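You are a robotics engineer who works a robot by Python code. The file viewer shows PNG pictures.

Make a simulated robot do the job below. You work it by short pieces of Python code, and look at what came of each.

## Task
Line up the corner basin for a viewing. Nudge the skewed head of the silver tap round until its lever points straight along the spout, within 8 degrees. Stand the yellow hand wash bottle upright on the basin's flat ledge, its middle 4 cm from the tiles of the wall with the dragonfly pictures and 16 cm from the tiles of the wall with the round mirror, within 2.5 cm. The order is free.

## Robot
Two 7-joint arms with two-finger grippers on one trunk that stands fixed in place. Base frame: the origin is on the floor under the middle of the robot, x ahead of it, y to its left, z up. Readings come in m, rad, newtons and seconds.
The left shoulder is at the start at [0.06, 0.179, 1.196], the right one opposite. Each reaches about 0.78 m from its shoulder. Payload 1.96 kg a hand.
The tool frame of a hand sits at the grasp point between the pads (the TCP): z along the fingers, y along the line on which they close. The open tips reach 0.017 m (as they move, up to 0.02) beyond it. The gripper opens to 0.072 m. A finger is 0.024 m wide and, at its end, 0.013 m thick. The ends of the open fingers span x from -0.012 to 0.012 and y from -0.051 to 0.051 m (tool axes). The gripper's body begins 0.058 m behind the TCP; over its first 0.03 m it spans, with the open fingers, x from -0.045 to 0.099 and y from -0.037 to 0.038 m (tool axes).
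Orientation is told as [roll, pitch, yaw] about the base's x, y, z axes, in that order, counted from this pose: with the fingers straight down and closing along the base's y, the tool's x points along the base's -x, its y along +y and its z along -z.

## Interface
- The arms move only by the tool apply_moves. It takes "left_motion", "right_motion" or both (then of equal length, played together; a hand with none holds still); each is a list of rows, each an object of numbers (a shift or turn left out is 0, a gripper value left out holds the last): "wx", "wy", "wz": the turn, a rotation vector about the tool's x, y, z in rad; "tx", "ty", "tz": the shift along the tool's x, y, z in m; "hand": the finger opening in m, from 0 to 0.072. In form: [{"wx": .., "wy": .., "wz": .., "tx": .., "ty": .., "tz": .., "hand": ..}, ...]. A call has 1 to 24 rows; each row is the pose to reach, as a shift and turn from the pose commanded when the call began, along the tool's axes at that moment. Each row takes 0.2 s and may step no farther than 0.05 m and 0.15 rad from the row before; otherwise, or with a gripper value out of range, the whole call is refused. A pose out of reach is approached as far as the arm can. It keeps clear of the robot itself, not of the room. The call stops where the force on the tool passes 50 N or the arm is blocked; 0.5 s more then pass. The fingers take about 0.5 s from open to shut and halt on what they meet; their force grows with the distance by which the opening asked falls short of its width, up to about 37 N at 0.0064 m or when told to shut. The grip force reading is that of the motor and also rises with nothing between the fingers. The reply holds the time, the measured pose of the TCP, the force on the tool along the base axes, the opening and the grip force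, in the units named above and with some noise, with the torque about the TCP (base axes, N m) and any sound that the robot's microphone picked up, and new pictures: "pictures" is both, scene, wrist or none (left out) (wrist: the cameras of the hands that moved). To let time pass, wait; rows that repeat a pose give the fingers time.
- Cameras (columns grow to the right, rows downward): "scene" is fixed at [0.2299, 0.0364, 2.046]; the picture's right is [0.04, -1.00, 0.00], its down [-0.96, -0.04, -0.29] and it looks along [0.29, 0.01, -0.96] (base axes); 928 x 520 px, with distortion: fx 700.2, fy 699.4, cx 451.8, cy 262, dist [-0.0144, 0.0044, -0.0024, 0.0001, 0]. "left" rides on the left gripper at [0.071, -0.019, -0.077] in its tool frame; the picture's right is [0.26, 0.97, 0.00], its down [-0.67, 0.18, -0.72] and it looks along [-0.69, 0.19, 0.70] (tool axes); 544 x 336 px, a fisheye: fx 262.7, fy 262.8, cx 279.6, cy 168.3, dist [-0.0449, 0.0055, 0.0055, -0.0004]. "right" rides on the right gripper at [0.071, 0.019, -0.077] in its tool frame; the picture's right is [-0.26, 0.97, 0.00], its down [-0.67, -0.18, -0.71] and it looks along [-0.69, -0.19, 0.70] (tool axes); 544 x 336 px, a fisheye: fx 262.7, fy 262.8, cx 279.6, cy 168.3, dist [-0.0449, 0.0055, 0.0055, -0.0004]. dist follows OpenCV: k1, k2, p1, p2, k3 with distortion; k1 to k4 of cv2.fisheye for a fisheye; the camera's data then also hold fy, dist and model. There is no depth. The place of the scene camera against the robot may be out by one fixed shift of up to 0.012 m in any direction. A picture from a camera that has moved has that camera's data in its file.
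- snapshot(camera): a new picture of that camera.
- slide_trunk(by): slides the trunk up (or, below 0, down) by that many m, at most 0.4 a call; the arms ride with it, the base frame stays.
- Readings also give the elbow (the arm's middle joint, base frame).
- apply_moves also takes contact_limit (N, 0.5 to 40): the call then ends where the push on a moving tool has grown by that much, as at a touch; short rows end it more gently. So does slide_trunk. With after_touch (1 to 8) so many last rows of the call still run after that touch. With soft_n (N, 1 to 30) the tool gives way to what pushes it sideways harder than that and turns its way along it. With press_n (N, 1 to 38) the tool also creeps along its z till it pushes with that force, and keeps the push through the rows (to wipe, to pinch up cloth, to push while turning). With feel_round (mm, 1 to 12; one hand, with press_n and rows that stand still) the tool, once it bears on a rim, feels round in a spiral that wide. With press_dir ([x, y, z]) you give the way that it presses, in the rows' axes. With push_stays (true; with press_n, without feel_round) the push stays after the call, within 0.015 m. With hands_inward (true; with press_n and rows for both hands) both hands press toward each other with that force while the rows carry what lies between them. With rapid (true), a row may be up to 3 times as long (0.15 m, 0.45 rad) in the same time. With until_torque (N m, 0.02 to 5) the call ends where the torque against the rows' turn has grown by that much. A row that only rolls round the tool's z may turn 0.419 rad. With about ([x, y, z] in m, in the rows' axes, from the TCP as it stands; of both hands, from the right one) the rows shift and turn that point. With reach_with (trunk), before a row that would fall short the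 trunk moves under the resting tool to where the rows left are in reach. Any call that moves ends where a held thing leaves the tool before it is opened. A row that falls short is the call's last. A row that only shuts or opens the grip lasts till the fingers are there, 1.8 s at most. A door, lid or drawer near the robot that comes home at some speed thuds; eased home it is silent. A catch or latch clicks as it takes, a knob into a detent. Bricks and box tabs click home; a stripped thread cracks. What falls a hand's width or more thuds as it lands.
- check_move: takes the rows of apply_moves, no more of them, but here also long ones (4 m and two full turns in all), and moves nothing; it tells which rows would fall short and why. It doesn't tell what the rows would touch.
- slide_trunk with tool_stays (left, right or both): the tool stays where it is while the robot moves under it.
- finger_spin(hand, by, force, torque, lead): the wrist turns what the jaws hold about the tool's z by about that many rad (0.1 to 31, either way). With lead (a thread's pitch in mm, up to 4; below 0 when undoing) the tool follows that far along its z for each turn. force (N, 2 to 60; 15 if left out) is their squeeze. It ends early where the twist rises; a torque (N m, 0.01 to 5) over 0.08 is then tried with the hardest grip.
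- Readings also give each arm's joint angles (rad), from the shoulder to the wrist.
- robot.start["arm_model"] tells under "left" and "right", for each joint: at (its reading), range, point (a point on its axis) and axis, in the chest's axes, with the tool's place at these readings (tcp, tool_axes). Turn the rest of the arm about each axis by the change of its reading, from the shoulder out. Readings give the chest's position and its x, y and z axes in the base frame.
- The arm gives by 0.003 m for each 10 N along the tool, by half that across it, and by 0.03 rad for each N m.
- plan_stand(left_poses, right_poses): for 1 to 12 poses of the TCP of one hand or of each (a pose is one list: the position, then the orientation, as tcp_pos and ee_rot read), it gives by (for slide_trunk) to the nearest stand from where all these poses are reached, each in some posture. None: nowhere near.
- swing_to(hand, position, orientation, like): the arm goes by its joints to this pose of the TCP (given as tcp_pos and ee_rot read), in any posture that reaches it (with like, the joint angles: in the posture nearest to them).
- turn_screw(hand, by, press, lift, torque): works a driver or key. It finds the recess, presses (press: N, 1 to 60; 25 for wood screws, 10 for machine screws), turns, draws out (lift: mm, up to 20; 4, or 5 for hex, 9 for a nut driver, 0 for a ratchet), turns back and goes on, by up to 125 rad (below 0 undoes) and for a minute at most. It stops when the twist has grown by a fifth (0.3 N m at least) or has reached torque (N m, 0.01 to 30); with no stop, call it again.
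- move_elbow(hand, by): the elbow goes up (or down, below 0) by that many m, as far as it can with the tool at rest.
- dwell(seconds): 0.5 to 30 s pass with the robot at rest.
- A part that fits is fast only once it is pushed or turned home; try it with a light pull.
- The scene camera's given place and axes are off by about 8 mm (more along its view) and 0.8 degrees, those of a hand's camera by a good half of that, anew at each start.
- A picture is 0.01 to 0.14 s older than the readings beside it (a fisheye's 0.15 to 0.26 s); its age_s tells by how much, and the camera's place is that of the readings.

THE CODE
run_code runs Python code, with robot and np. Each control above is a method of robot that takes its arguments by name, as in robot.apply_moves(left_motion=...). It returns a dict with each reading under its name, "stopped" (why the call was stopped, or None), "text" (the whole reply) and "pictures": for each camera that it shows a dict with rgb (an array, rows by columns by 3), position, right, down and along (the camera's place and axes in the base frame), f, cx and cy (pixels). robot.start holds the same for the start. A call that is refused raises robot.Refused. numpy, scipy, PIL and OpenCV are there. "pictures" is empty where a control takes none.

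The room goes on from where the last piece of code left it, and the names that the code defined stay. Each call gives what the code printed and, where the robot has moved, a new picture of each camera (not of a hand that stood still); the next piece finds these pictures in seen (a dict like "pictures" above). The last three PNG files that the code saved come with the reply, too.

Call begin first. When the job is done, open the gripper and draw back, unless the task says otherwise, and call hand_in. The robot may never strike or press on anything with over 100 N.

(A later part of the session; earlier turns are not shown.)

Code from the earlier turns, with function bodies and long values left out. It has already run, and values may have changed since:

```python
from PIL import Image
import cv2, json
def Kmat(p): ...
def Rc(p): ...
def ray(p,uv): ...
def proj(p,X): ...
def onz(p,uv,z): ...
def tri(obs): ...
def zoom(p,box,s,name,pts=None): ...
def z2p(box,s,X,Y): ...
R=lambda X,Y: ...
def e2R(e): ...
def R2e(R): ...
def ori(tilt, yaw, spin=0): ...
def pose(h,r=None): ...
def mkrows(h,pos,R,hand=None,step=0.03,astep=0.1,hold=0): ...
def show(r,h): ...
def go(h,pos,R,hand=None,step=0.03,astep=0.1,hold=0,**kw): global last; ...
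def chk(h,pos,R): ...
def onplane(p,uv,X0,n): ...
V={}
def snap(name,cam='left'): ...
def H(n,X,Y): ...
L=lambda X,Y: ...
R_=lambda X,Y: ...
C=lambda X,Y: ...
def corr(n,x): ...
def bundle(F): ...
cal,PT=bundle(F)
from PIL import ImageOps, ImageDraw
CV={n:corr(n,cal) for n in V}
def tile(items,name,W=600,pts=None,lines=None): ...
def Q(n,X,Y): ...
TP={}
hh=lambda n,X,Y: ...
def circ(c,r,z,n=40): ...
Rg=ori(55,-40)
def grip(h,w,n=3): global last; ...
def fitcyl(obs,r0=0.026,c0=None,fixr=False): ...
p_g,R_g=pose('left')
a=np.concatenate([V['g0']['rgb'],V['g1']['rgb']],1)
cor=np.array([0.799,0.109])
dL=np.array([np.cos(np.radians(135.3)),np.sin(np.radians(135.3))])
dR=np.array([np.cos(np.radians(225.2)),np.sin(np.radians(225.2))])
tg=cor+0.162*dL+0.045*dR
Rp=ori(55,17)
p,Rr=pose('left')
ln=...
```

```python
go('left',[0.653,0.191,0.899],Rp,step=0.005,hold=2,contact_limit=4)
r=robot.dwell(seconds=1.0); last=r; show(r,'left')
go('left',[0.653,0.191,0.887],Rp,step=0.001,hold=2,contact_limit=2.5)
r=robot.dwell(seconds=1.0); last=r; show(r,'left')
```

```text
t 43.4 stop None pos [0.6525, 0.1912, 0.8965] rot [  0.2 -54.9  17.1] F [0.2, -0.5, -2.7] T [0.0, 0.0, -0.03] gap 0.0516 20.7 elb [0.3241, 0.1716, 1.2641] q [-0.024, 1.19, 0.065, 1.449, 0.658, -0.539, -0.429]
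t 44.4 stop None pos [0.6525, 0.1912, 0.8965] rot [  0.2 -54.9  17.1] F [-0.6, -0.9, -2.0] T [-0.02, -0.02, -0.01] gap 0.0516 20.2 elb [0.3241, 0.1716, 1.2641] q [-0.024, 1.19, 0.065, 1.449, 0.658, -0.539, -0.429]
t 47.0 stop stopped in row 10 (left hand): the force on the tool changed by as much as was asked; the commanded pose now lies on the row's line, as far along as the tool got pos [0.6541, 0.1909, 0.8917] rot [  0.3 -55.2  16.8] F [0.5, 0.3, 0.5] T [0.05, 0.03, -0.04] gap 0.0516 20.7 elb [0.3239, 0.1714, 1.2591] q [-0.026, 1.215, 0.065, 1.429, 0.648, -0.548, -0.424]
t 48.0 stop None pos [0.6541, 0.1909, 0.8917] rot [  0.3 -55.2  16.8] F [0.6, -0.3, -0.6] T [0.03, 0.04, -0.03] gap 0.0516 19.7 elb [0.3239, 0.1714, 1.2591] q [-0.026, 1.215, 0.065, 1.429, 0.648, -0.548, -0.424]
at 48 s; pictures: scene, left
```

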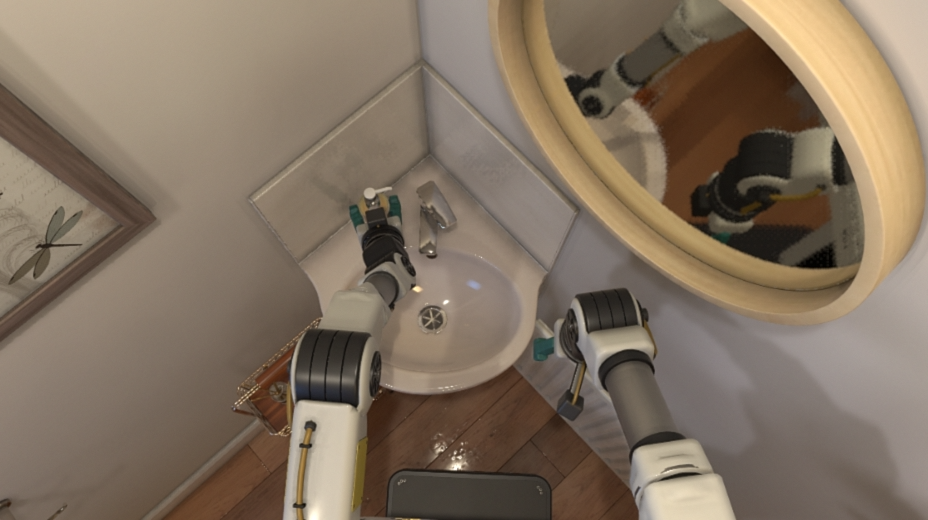

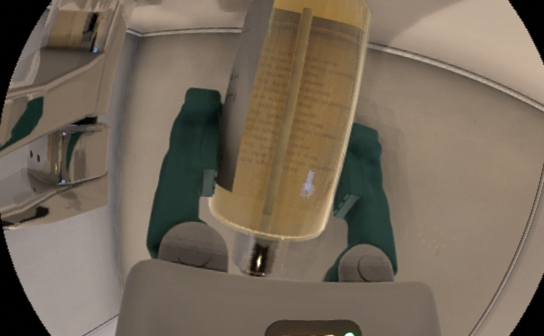

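```python
last=robot.apply_moves(left_motion=[{'hand':w} for w in (0.052,0.056,0.059,0.063,0.063,0.063)]); show(last,'left')
```

```text
t 49.5 stop None pos [0.6539, 0.1908, 0.8914] rot [  0.3 -55.1  16.7] F [-0.4, -0.9, 0.5] T [0.04, -0.01, 0.01] gap 0.0629 0.1 elb [0.3239, 0.1714, 1.2591] q [-0.028, 1.215, 0.063, 1.428, 0.651, -0.545, -0.428]
at 50 s; pictures: scene, left
```

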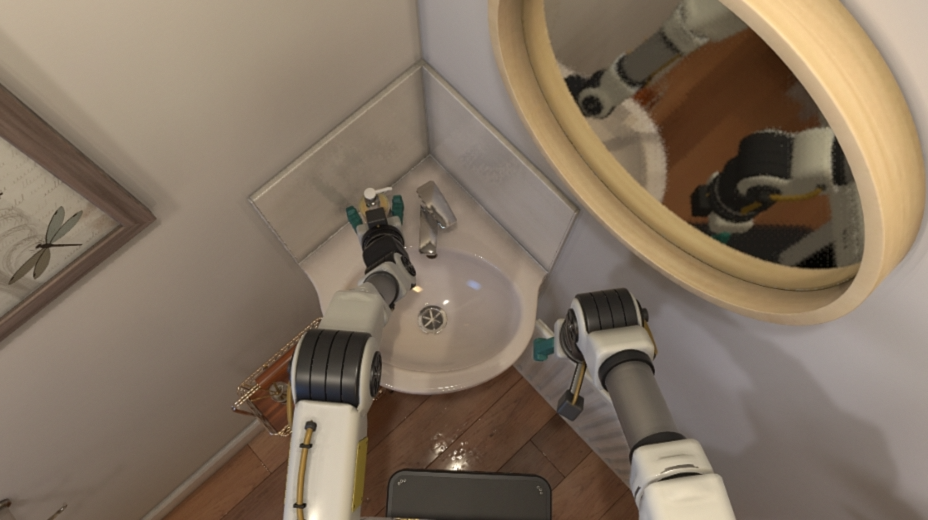

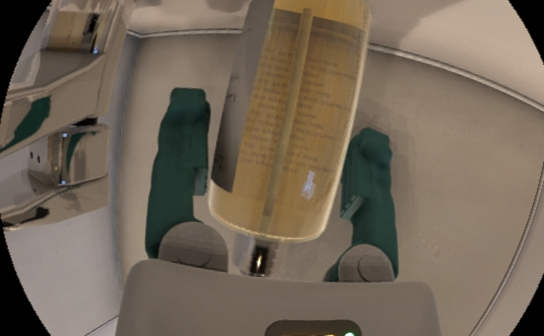

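```python
p,Rr=pose('left')
go('left',p-Rr[:,2]*0.09,Rr,step=0.01,contact_limit=4)
go('left',[0.54,0.15,1.0],ori(30,5),hand=0.072)
go('left',[0.54,0.11,1.0],ori(12,-5),hold=2)
snap('v9'); CV['v9']=corr('v9',cal)
zoom(V['v9'],(0,0,544,336),2,'a.png')
```

```text
t 53.5 stop None pos [0.5824, 0.1678, 0.9453] rot [  0.3 -55.1  16.7] F [-0.3, 0.3, 0.4] T [-0.02, 0.04, 0.01] gap 0.0629 0.1 elb [0.2953, 0.165, 1.3317] q [-0.051, 0.916, 0.106, 1.869, 0.632, -0.691, -0.344]
t 55.0 stop None pos [0.5392, 0.1515, 0.9971] rot [ -0.2 -30.3   5. ] F [-0.2, 0.8, -0.1] T [0.04, 0.01, 0.03] gap 0.0722 0.1 elb [0.2309, 0.1129, 1.395] q [-0.438, 0.637, -0.401, 1.948, 0.976, 0.129, -0.684]
t 56.3 stop None pos [0.541, 0.1101, 0.9989] rot [  0.1 -11.6  -4.9] F [0.0, -0.3, 0.7] T [0.03, 0.01, 0.04] gap 0.0722 0.0 elb [0.2445, 0.0618, 1.3577] q [-0.667, 0.822, -0.686, 1.66, 0.747, 0.705, -0.438]
at 57 s; pictures: scene, left, a.png
```

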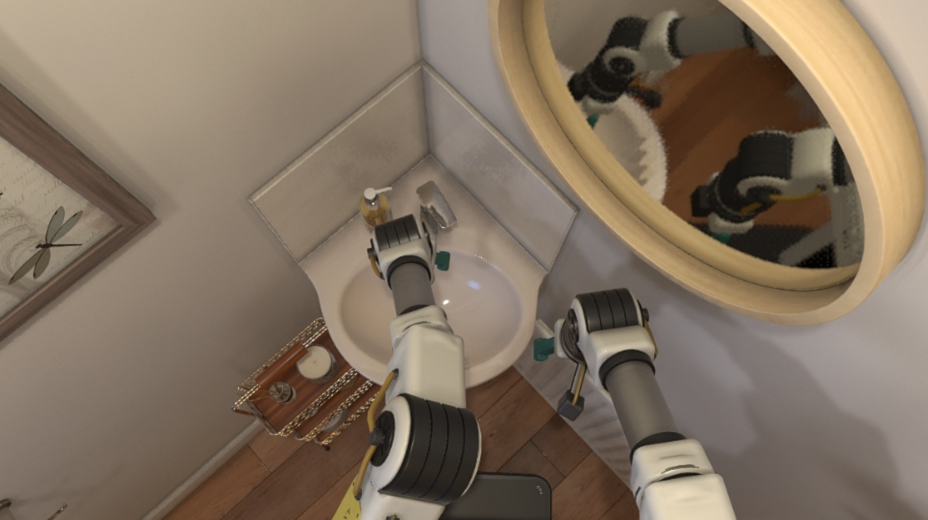

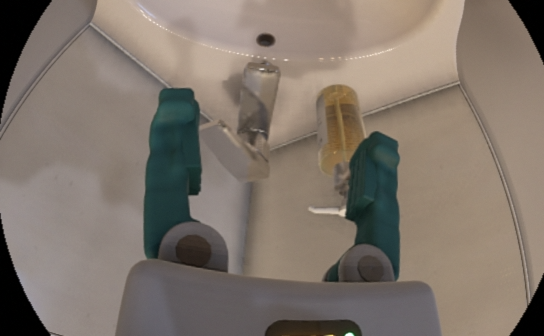

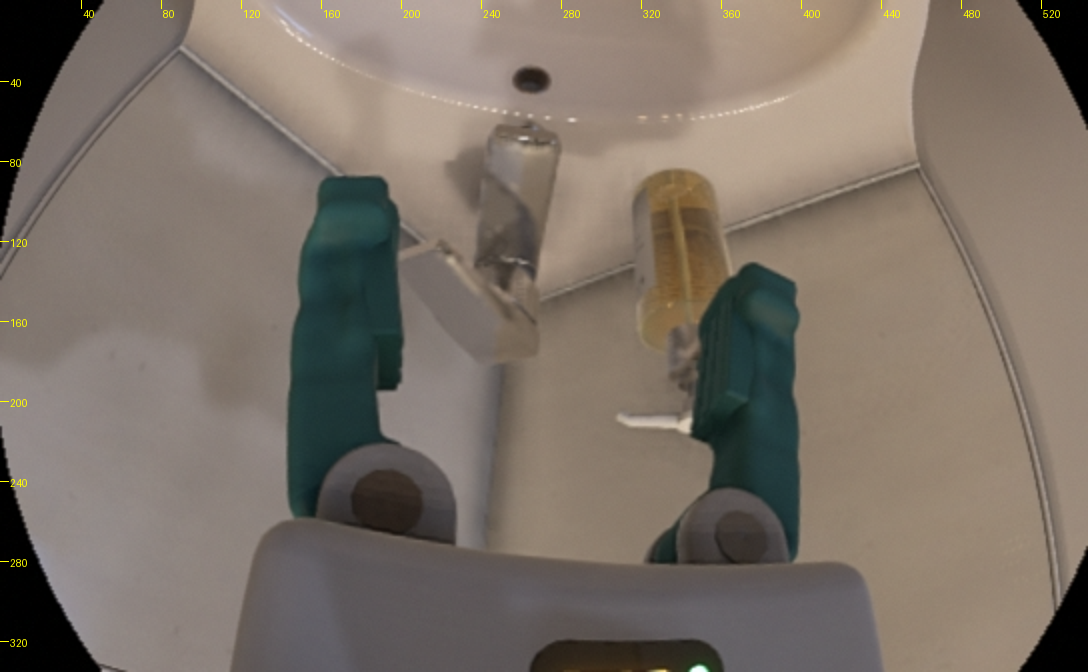

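```python
def ortho(p,zf,xr=(0.56,0.72),yr=(0.03,0.15),res=0.00025,lines=None,grid=True):
    xs=np.arange(xr[1],xr[0],-res); ys=np.arange(yr[1],yr[0],-res)
    X,Y=np.meshgrid(xs,ys,indexing='ij'); Z=zf(X,Y) if callable(zf) else np.full_like(X,zf)
    uv=proj(p,np.stack([X,Y,Z],-1).reshape(-1,3)).reshape(*X.shape,2).astype(np.float32)
    im=Image.fromarray(cv2.remap(p['rgb'],uv[...,0],uv[...,1],cv2.INTER_CUBIC)); im=ImageOps.autocontrast(im,cutoff=0.5,preserve_tone=True)
    d=ImageDraw.Draw(im); f=lambda q:((yr[1]-q[1])/res,(xr[1]-q[0])/res)
    if grid:
        for x in np.arange(np.ceil(xr[0]*50)/50,xr[1],0.02):
            for y in np.arange(np.ceil(yr[0]*50)/50,yr[1],0.02):
                a,b=f((x,y)); d.ellipse([a-1.5,b-1.5,a+1.5,b+1.5],fill=(0,255,255))
            d.text((2,f((x,0))[1]),'%.2f'%x,fill=(0,255,255))
        for y in np.arange(np.ceil(yr[0]*50)/50,yr[1],0.02): d.text((f((0,y))[0],2),'%.2f'%y,fill=(0,255,255))
    for ln in lines or []: d.line([f(q) for q in ln],fill=(0,255,0))
    return im
def hcat(rows,name):
    Image.fromarray(np.concatenate([np.concatenate([np.array(i) for i in r],1) for r in rows],0)).save(name)
zs=lambda X,Y:0.884+(X-0.582)*0.2
hcat([[ortho(CV[n],zs) for n in('s0','v5','v9')],[ortho(CV[n],lambda X,Y:0.9235+0*X+np.clip((X-0.62)/0.07,0,1)*0.0065) for n in('s0','v5','v9')]],'a.png')
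```

```text
at 57 s; pictures: a.png
```

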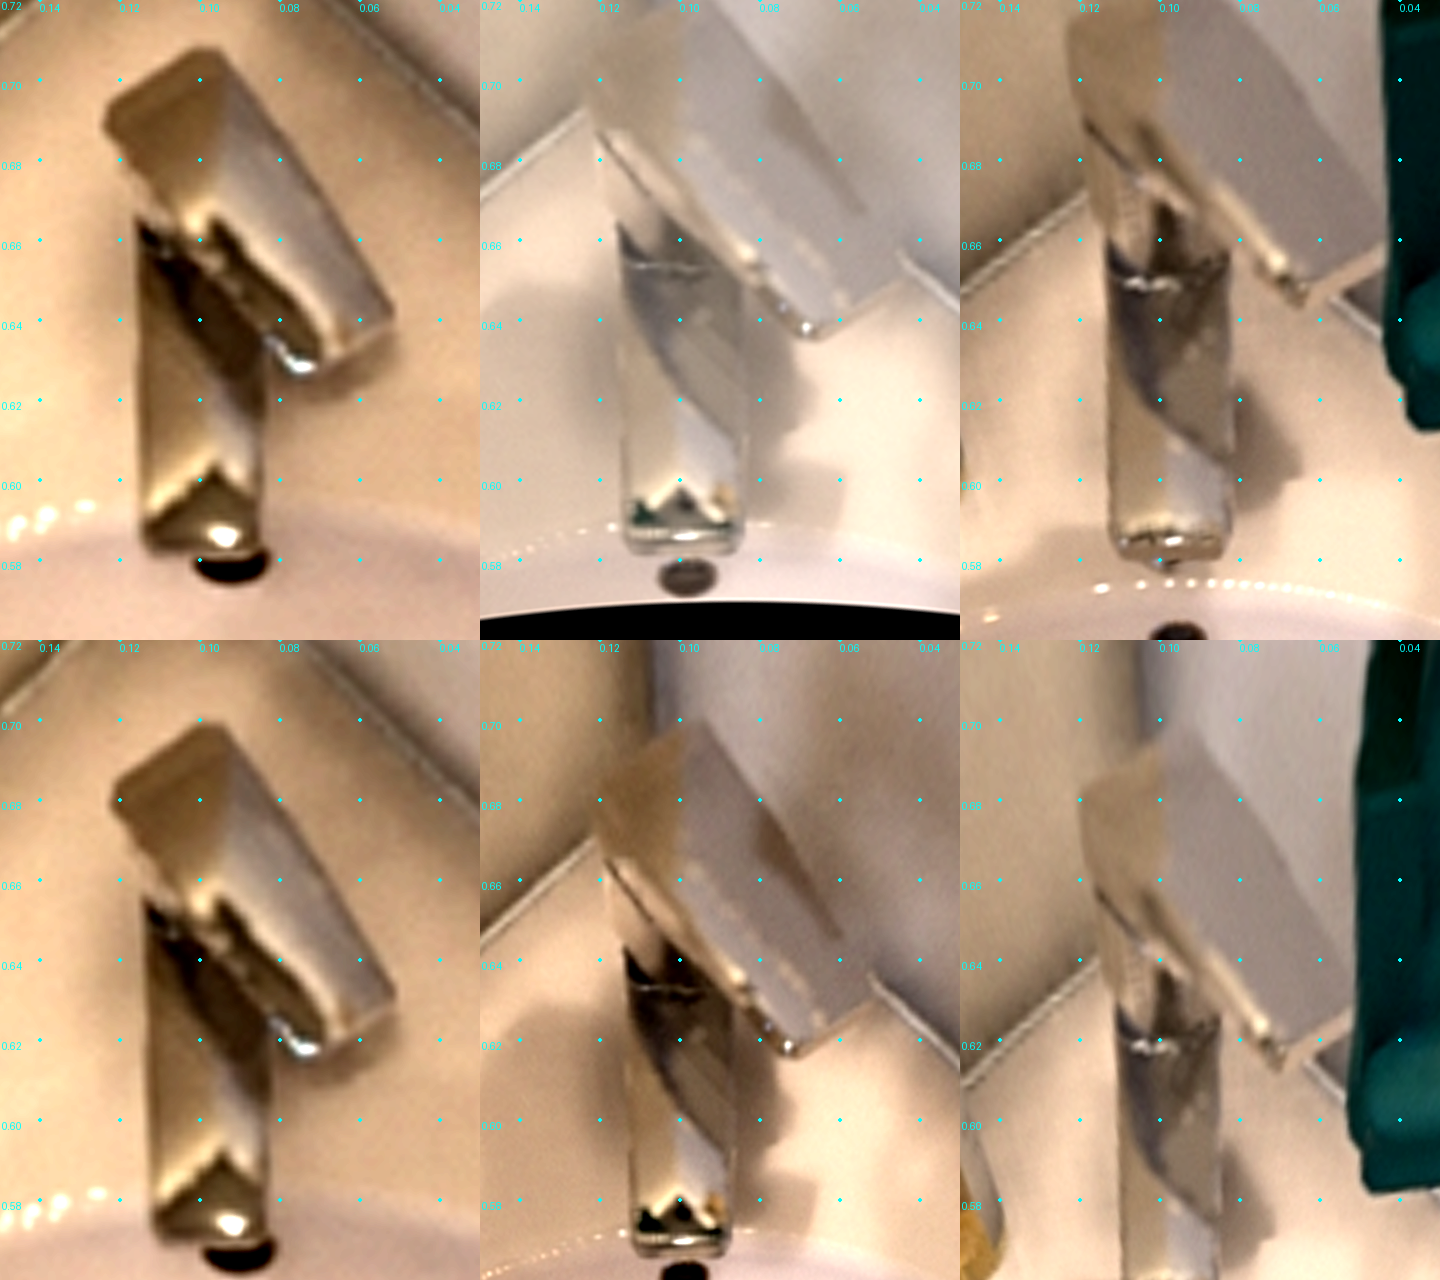

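```python
Rn=ori(32,0)
go('left',[0.57,0.05,1.0],Rn,hand=0.0,hold=3)
chk('left',[0.620,0.022,0.928],Rn)
go('left',[0.615,0.024,0.975],Rn,step=0.01,contact_limit=4)
go('left',[0.620,0.024,0.928],Rn,step=0.01,hold=2,contact_limit=3)
snap('v10'); CV['v10']=corr('v10',cal); snap('s5','scene'); CV['s5']=corr('s5',cal)
p,Rr=pose('left')
tile([('v10',p,110),('s5',[0.63,0.07,0.93],55)],'a.png',W=700,pts=[p,*TP.values()])
```

```text
t 58.3 stop None pos [0.5678, 0.0499, 1.0024] rot [  0.1 -32.5   0.1] F [-0.4, -0.1, 0.3] T [-0.02, -0.01, -0.04] gap 0.0 32.8 elb [0.2248, 0.0394, 1.3618] q [-0.792, 0.799, -0.606, 1.754, 0.892, 0.23, -0.372]
every row is in reach
t 61.8 stop None pos [0.6175, 0.0225, 0.9751] rot [  0.3 -31.6   0.1] F [-0.3, 0.1, 0.4] T [-0.01, 0.01, -0.03] gap 0.0 33.6 elb [0.2548, 0.0216, 1.3073] q [-0.777, 1.047, -0.658, 1.435, 0.871, 0.363, -0.211]
t 64.5 stop None pos [0.6194, 0.024, 0.9267] rot [ -0.2 -32.3  -0.3] F [0.8, 0.3, -0.2] T [0.02, 0.0, 0.0] gap 0.0 32.9 elb [0.2687, 0.0296, 1.2827] q [-0.689, 1.138, -0.546, 1.382, 0.904, 0.262, -0.271]
v10 (167, 41, 387, 261) 3.1818181818181817
s5 (390, 163, 500, 273) 6.363636363636363
at 66 s; pictures: scene, left, a.png
```

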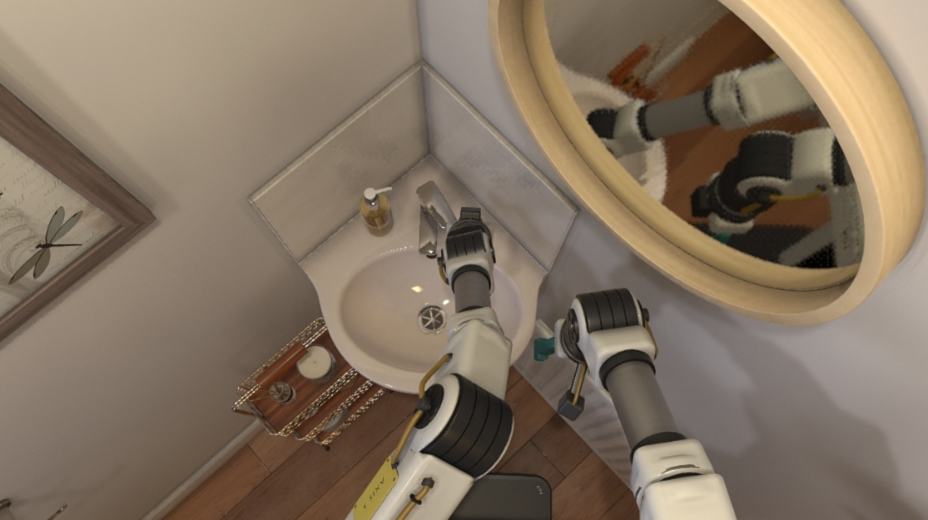

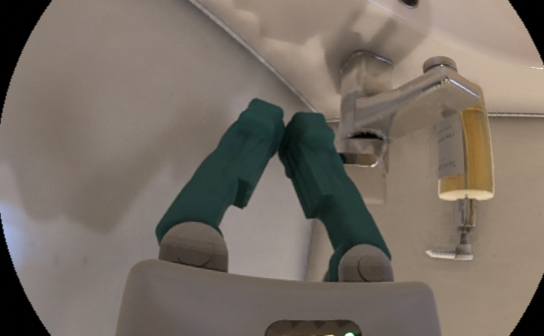

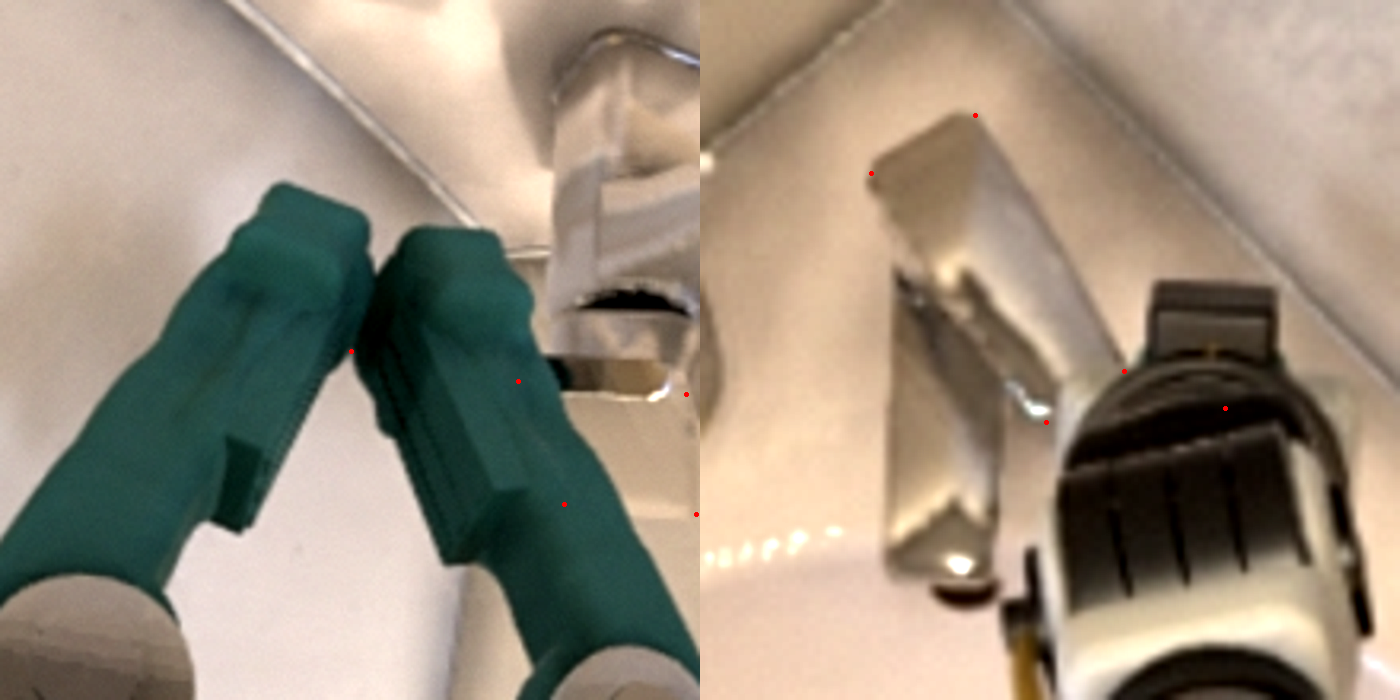

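```python
for y in (0.032,0.040,0.048):
    r=go('left',[0.620,y,0.928],Rn,step=0.002,hold=2,contact_limit=8)
    if r['stopped']: break
snap('v11'); CV['v11']=corr('v11',cal); snap('s6','scene'); CV['s6']=corr('s6',cal)
p,Rr=pose('left')
tile([('v11',p,110),('s6',[0.63,0.07,0.93],55)],'a.png',W=700,pts=[p,*TP.values()])
```

```text
t 67.1 stop None pos [0.6208, 0.0328, 0.9281] rot [ -0.2 -32.    0.1] F [-1.0, -0.5, -0.1] T [0.0, -0.02, -0.02] gap 0.0 33.1 elb [0.2734, 0.0303, 1.2873] q [-0.675, 1.129, -0.541, 1.391, 0.902, 0.26, -0.279]
t 68.5 stop None pos [0.6176, 0.0373, 0.9289] rot [ -0.3 -32.    0. ] F [-4.1, -6.5, 0.2] T [-0.04, 0.01, 0.01] gap 0.0 33.1 elb [0.2722, 0.0337, 1.2904] q [-0.672, 1.124, -0.545, 1.412, 0.976, 0.258, -0.36]
t 70.1 stop stopped in row 5 (left hand): the force on the tool changed by as much as was asked; the commanded pose now lies on the row's line, as far along as the tool got pos [0.6169, 0.0394, 0.9284] rot [  0.1 -31.4   0. ] F [-4.0, -4.7, 0.4] T [-0.04, 0.05, 0.02] gap 0.0 33.4 elb [0.2708, 0.0327, 1.2878] q [-0.679, 1.127, -0.559, 1.41, 0.967, 0.274, -0.344]
v11 (170, 45, 390, 265) 3.1818181818181817
s6 (390, 163, 500, 273) 6.363636363636363
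at 71 s; pictures: scene, left, a.png
```

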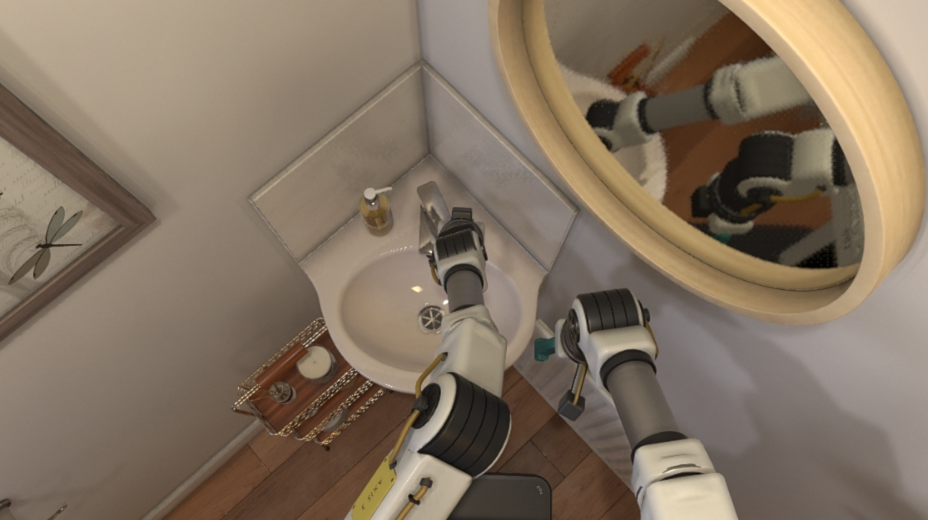

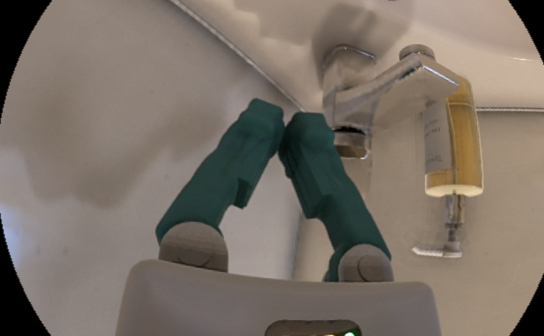

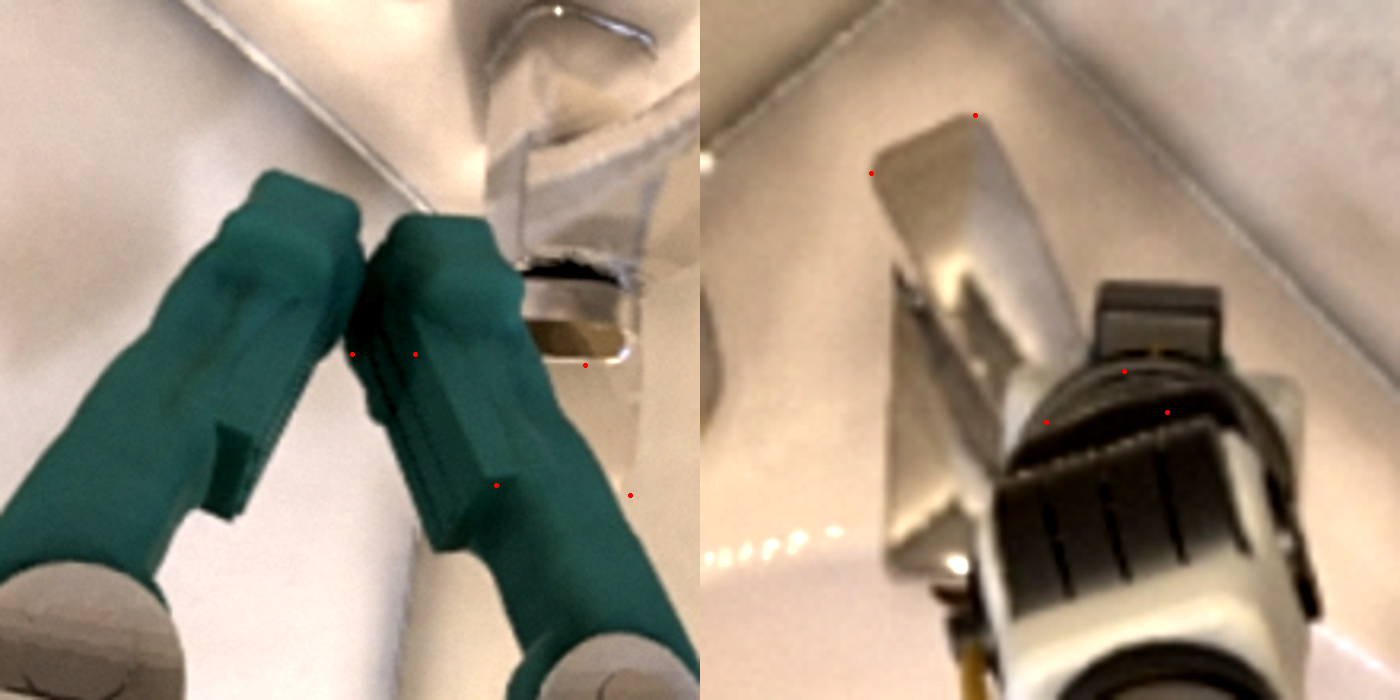

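```python
piv=np.array([0.675,0.0998])
def corner(a):
    a=np.radians(a); return piv+0.066*np.array([-np.cos(a),-np.sin(a)])+0.0135*np.array([np.sin(a),-np.cos(a)])
off=np.array([0.6169,0.0394])-corner(27)
def arc(a0,a1,lim=12):
    global last
    p0,Rr=pose('left'); rows=[]
    A=list(np.linspace(a0,a1,int(abs(a1-a0)/1.2)+2)[1:]); A+=[a1]*2
    for a in A:
        t=Rr.T@np.r_[corner(a)-corner(a0),0]
        rows.append(dict(tx=float(t[0]),ty=float(t[1]),tz=float(t[2])))
    last=robot.apply_moves(left_motion=rows,contact_limit=lim); show(last,'left'); return last
def lever(a):
    a=np.radians(a); u=np.array([-np.cos(a),-np.sin(a)]); v=np.array([np.sin(a),-np.cos(a)])
    q=[(0.066,0.0135,.9235),(0.03,0.0155,.927),(-0.017,0.0162,.93),(-0.017,-0.0162,.93),(0.03,-0.0155,.927),(0.066,-0.0135,.9235),(0.066,0.0135,.9235)]
    return np.array([[*(piv+s*u+t*v),z] for s,t,z in q])
arc(27,15)
snap('v12'); CV['v12']=corr('v12',cal); snap('s7','scene'); CV['s7']=corr('s7',cal)
p,Rr=pose('left')
tile([('v12',p,110),('s7',[0.63,0.07,0.93],55)],'a.png',W=700,lines=[lever(15)])
```

```text
t 73.8 stop None pos [0.6097, 0.0515, 0.9292] rot [  0.1 -31.8  -0.2] F [-2.5, -2.8, 0.7] T [0.0, 0.05, 0.03] gap 0.0 33.8 elb [0.2717, 0.0436, 1.2986] q [-0.63, 1.079, -0.496, 1.475, 0.972, 0.216, -0.421]
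v12 (167, 43, 387, 263) 3.1818181818181817
s7 (390, 163, 500, 273) 6.363636363636363
at 75 s; pictures: scene, left, a.png
```

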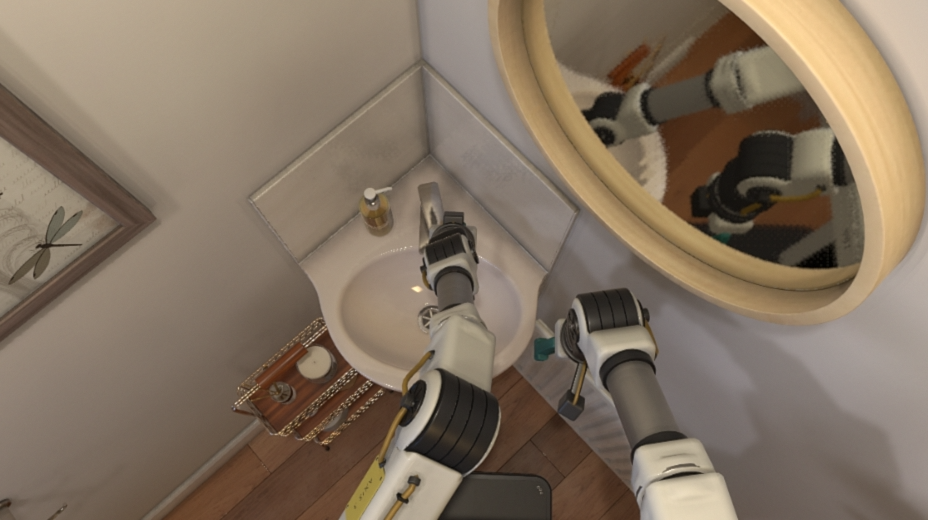

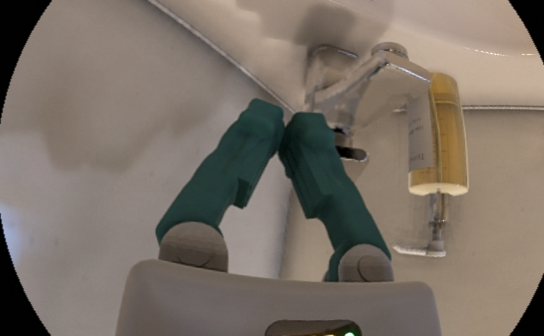

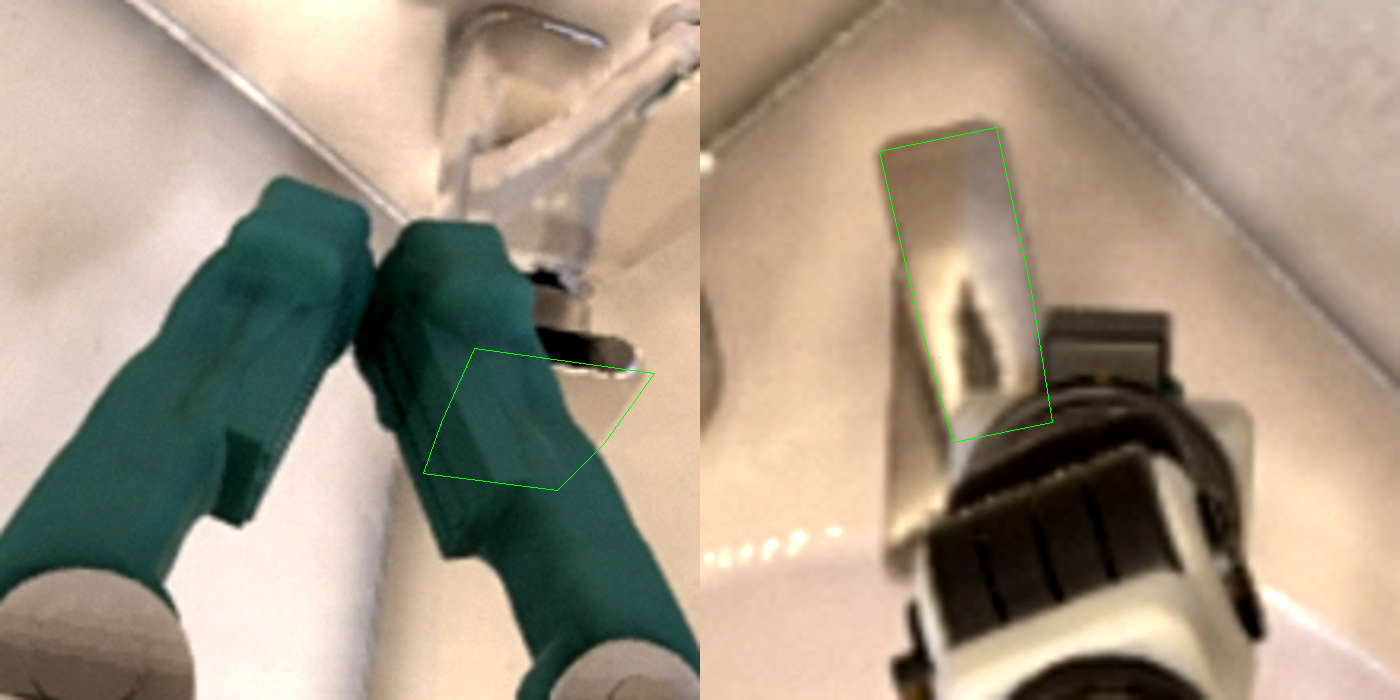

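```python
arc(15,2.5)
p_end,R_end=pose('left')
go('left',p_end+[-0.004,-0.015,0.0],Rn,step=0.005)
go('left',p_end+[-0.03,-0.02,0.06],Rn,step=0.02)
go('left',[0.50,0.10,1.04],ori(15,-15),hand=0.072,hold=3)
snap('v13'); CV['v13']=corr('v13',cal); snap('s8','scene'); CV['s8']=corr('s8',cal)
zl=lambda X,Y:0.9235+0*X+np.clip((X-0.61)/0.08,0,1)*0.0065
hcat([[ortho(CV[n],zl,lines=[lever(0)]) for n in('s8','v13')]],'a.png')
```

```text
t 77.6 stop None pos [0.6061, 0.0656, 0.9293] rot [  0.1 -31.8  -0.1] F [-1.2, -2.1, 0.3] T [-0.01, 0.03, 0.0] gap 0.0 33.0 elb [0.2778, 0.0552, 1.3068] q [-0.571, 1.038, -0.435, 1.522, 0.972, 0.175, -0.487]
t 78.8 stop None pos [0.602, 0.0529, 0.9296] rot [  0.1 -31.8  -0.1] F [-0.6, 0.6, 0.0] T [0.0, 0.02, -0.01] gap 0.0 33.3 elb [0.2701, 0.045, 1.3076] q [-0.623, 1.049, -0.464, 1.52, 0.97, 0.18, -0.44]
t 80.2 stop None pos [0.5752, 0.0451, 0.9886] rot [  0.3 -32.2   0.1] F [0.4, 0.3, -0.5] T [0.01, 0.01, -0.01] gap 0.0 33.5 elb [0.2364, 0.0386, 1.3529] q [-0.77, 0.86, -0.581, 1.7, 0.915, 0.223, -0.374]
t 81.7 stop None pos [0.5022, 0.1008, 1.0386] rot [ -0.3 -15.3 -14.8] F [0.5, -0.6, 0.0] T [0.02, 0.01, 0.02] gap 0.072 0.0 elb [0.2006, 0.0793, 1.4082] q [-0.73, 0.579, -0.67, 1.897, 0.691, 0.6, -0.614]
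at 83 s; pictures: scene, left, a.png
```

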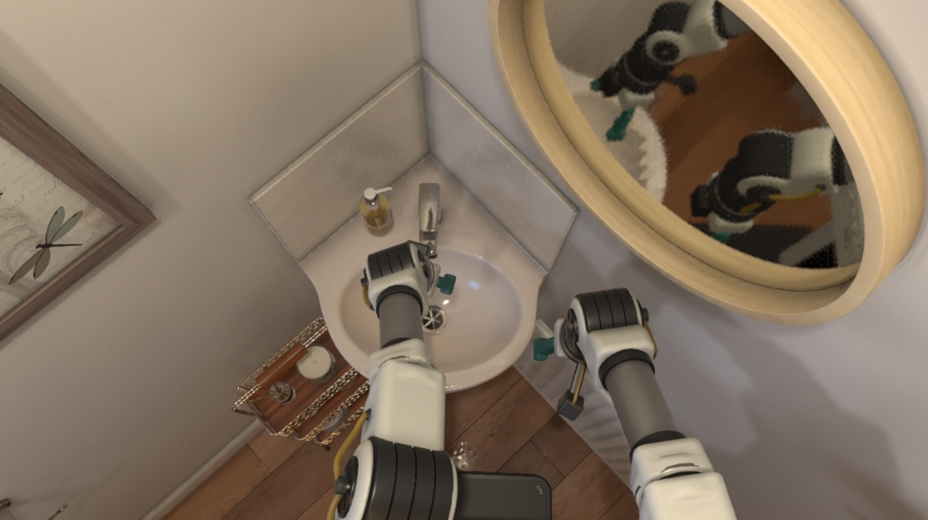

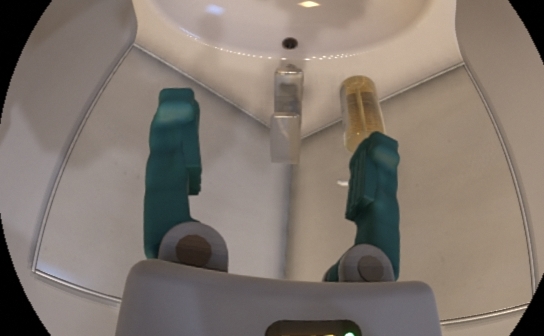

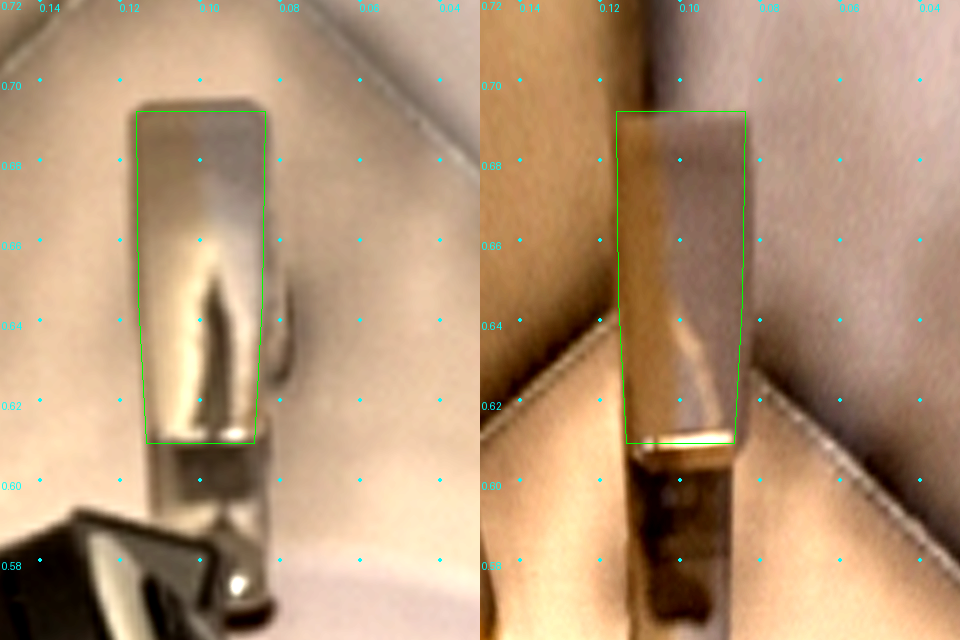

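```python
go('left',[0.575,0.113,1.045],ori(12,-15),hold=3)
snap('v14'); CV['v14']=corr('v14',cal)
go('left',[0.54,0.20,1.03],ori(15,-15),hold=3)
snap('v15'); CV['v15']=corr('v15',cal)
go('left',[0.38,0.17,1.12],ori(8,0),hold=3)
snap('s9','scene'); CV['s9']=corr('s9',cal)
b2=np.array([0.654,0.191])
ln=[circ(b2,0.026,0.824),circ(b2,0.026,0.918),circ(b2,0.010,0.9694)]
tile([('s9',[*b2,0.89],40),('v14',[*b2,0.9],90),('v15',[*b2,0.9],90),('v9',[*b2,0.9],90)],'a.png',W=550,lines=ln)
hcat([[ortho(CV[n],zl,lines=[lever(0)]) for n in('s9','v14')]],'b.png')
zoom(V['v14'],(150,0,450,220),4,'c.png')
```

```text
t 84.6 stop None pos [0.5735, 0.1119, 1.0461] rot [  0.  -11.7 -15.4] F [-0.4, 0.6, 0.1] T [-0.01, 0.02, -0.03] gap 0.072 0.1 elb [0.2526, 0.0814, 1.3658] q [-0.567, 0.806, -0.649, 1.478, 0.658, 0.855, -0.55]
t 86.6 stop None pos [0.5396, 0.1999, 1.0284] rot [  0.  -15.  -14.6] F [-0.1, 0.4, 1.6] T [-0.04, 0.0, 0.0] gap 0.072 0.0 elb [0.2484, 0.1204, 1.3863] q [-0.401, 0.693, -0.604, 1.73, 0.75, 0.684, -0.86]
t 89.2 stop None pos [0.3821, 0.1687, 1.1208] rot [ 0.2 -8.   0. ] F [0.7, 0.4, 0.5] T [-0.02, -0.03, -0.01] gap 0.072 0.0 elb [0.0836, 0.1966, 1.4686] q [-1.117, -0.091, -1.056, 2.257, -0.124, 0.791, 0.138]
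s9 (337, 171, 417, 251) 6.875
v14 (273, -1, 453, 179) 3.0555555555555554
v15 (188, 20, 368, 200) 3.0555555555555554
v9 (251, 58, 431, 238) 3.0555555555555554
at 90 s; pictures: scene, left, a.png, b.png, c.png
```

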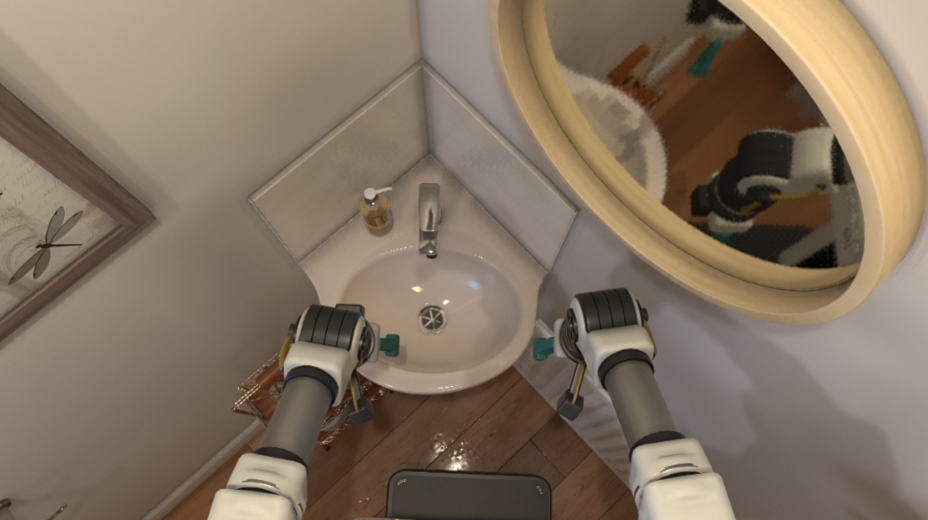

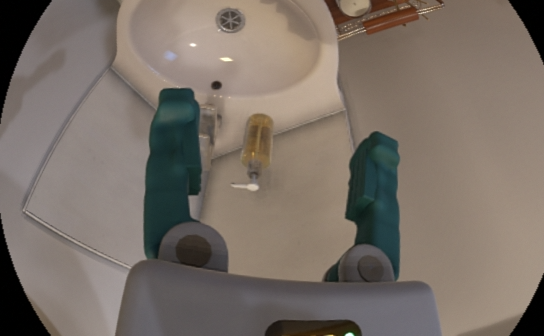

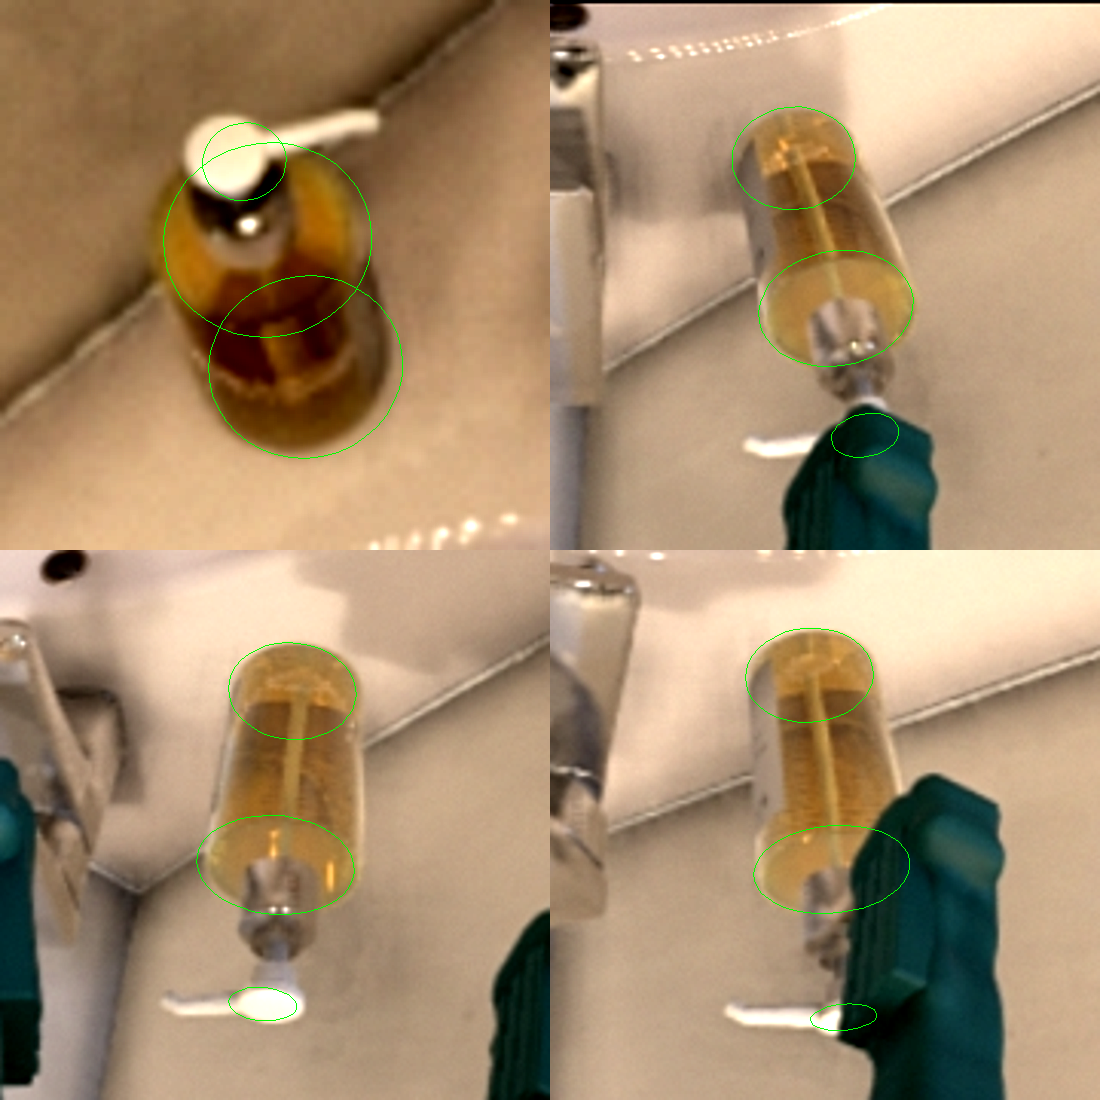

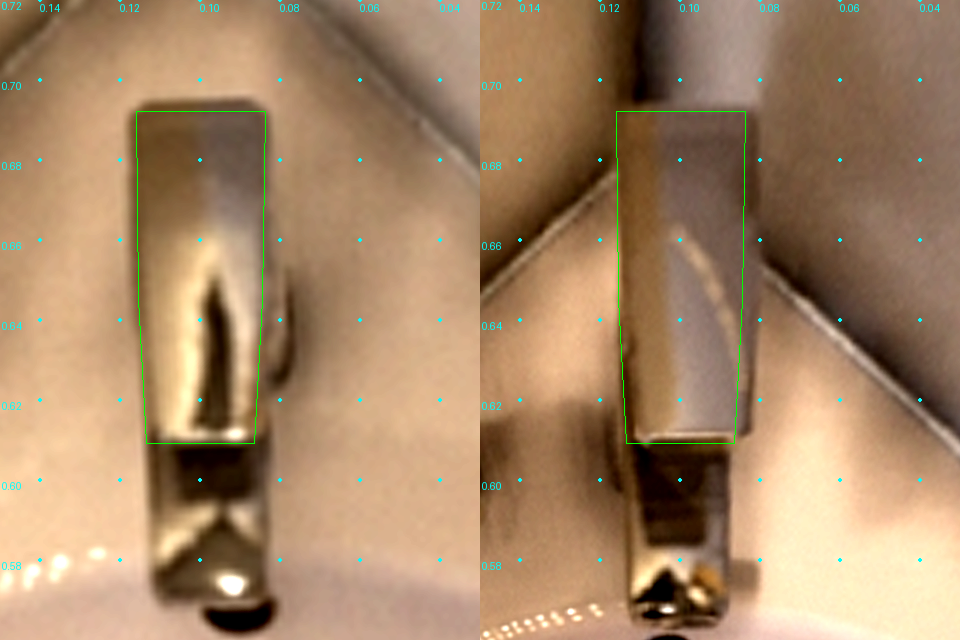

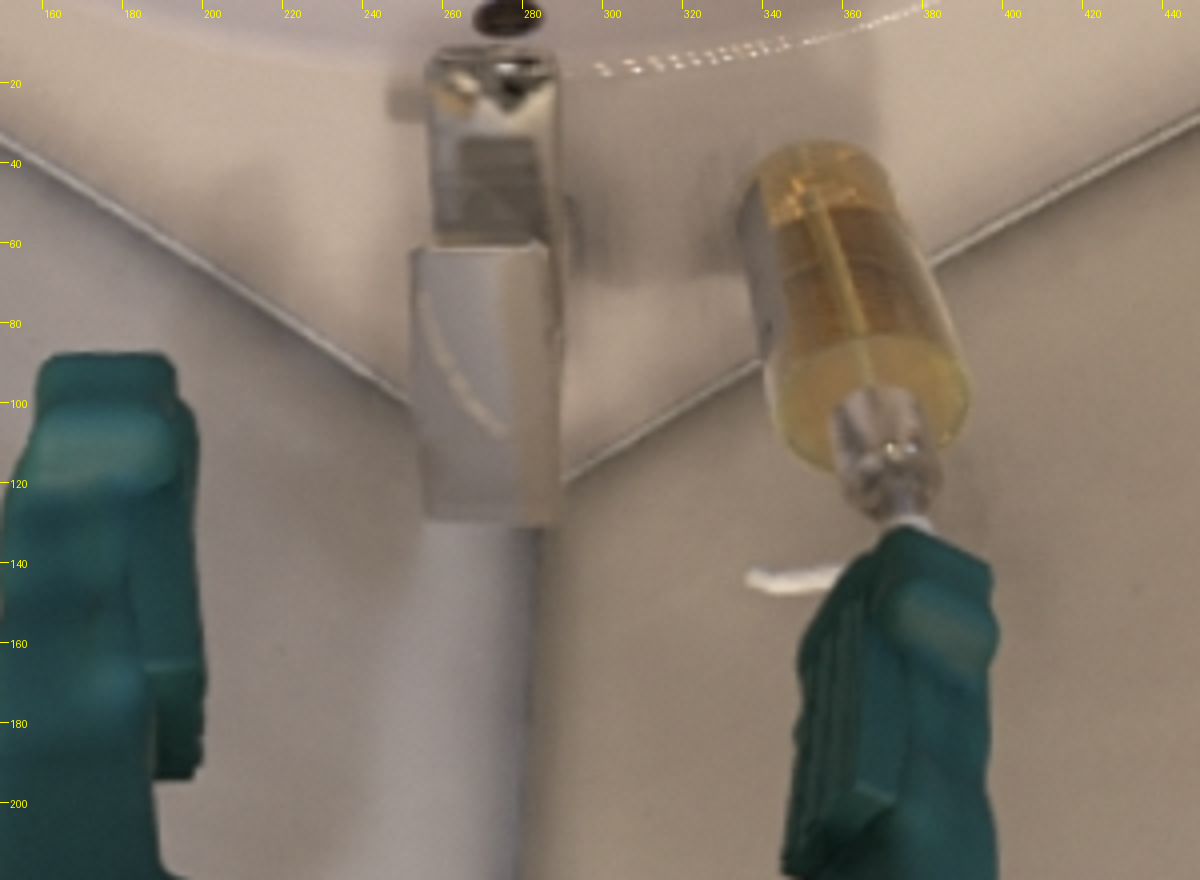

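```python
X,e=tri([(CV['s9'],z2p((337,171),6.875,227,155)),(CV['v15'],z2p((188,20),3.0556,271,1005-550)),(corr('v0',cal)|{} ,(0,0))][:2])
d=X[:2]-cor; print(X,e,'from dragonfly wall',abs(np.cross(np.r_[dL,0],np.r_[d,0])[2]),'from mirror wall',abs(np.cross(np.r_[dR,0],np.r_[d,0])[2]))
```

```text
[0.6555 0.1944 0.9688] [array([0.6, 0.2]), array([1.1, 0.4])] from dragonfly wall 0.040238544723436964 from mirror wall 0.16194704382525849
at 90 s; pictures: none, as the robot has not moved
```

Request:
hand_in()

```text
Handed in.
```

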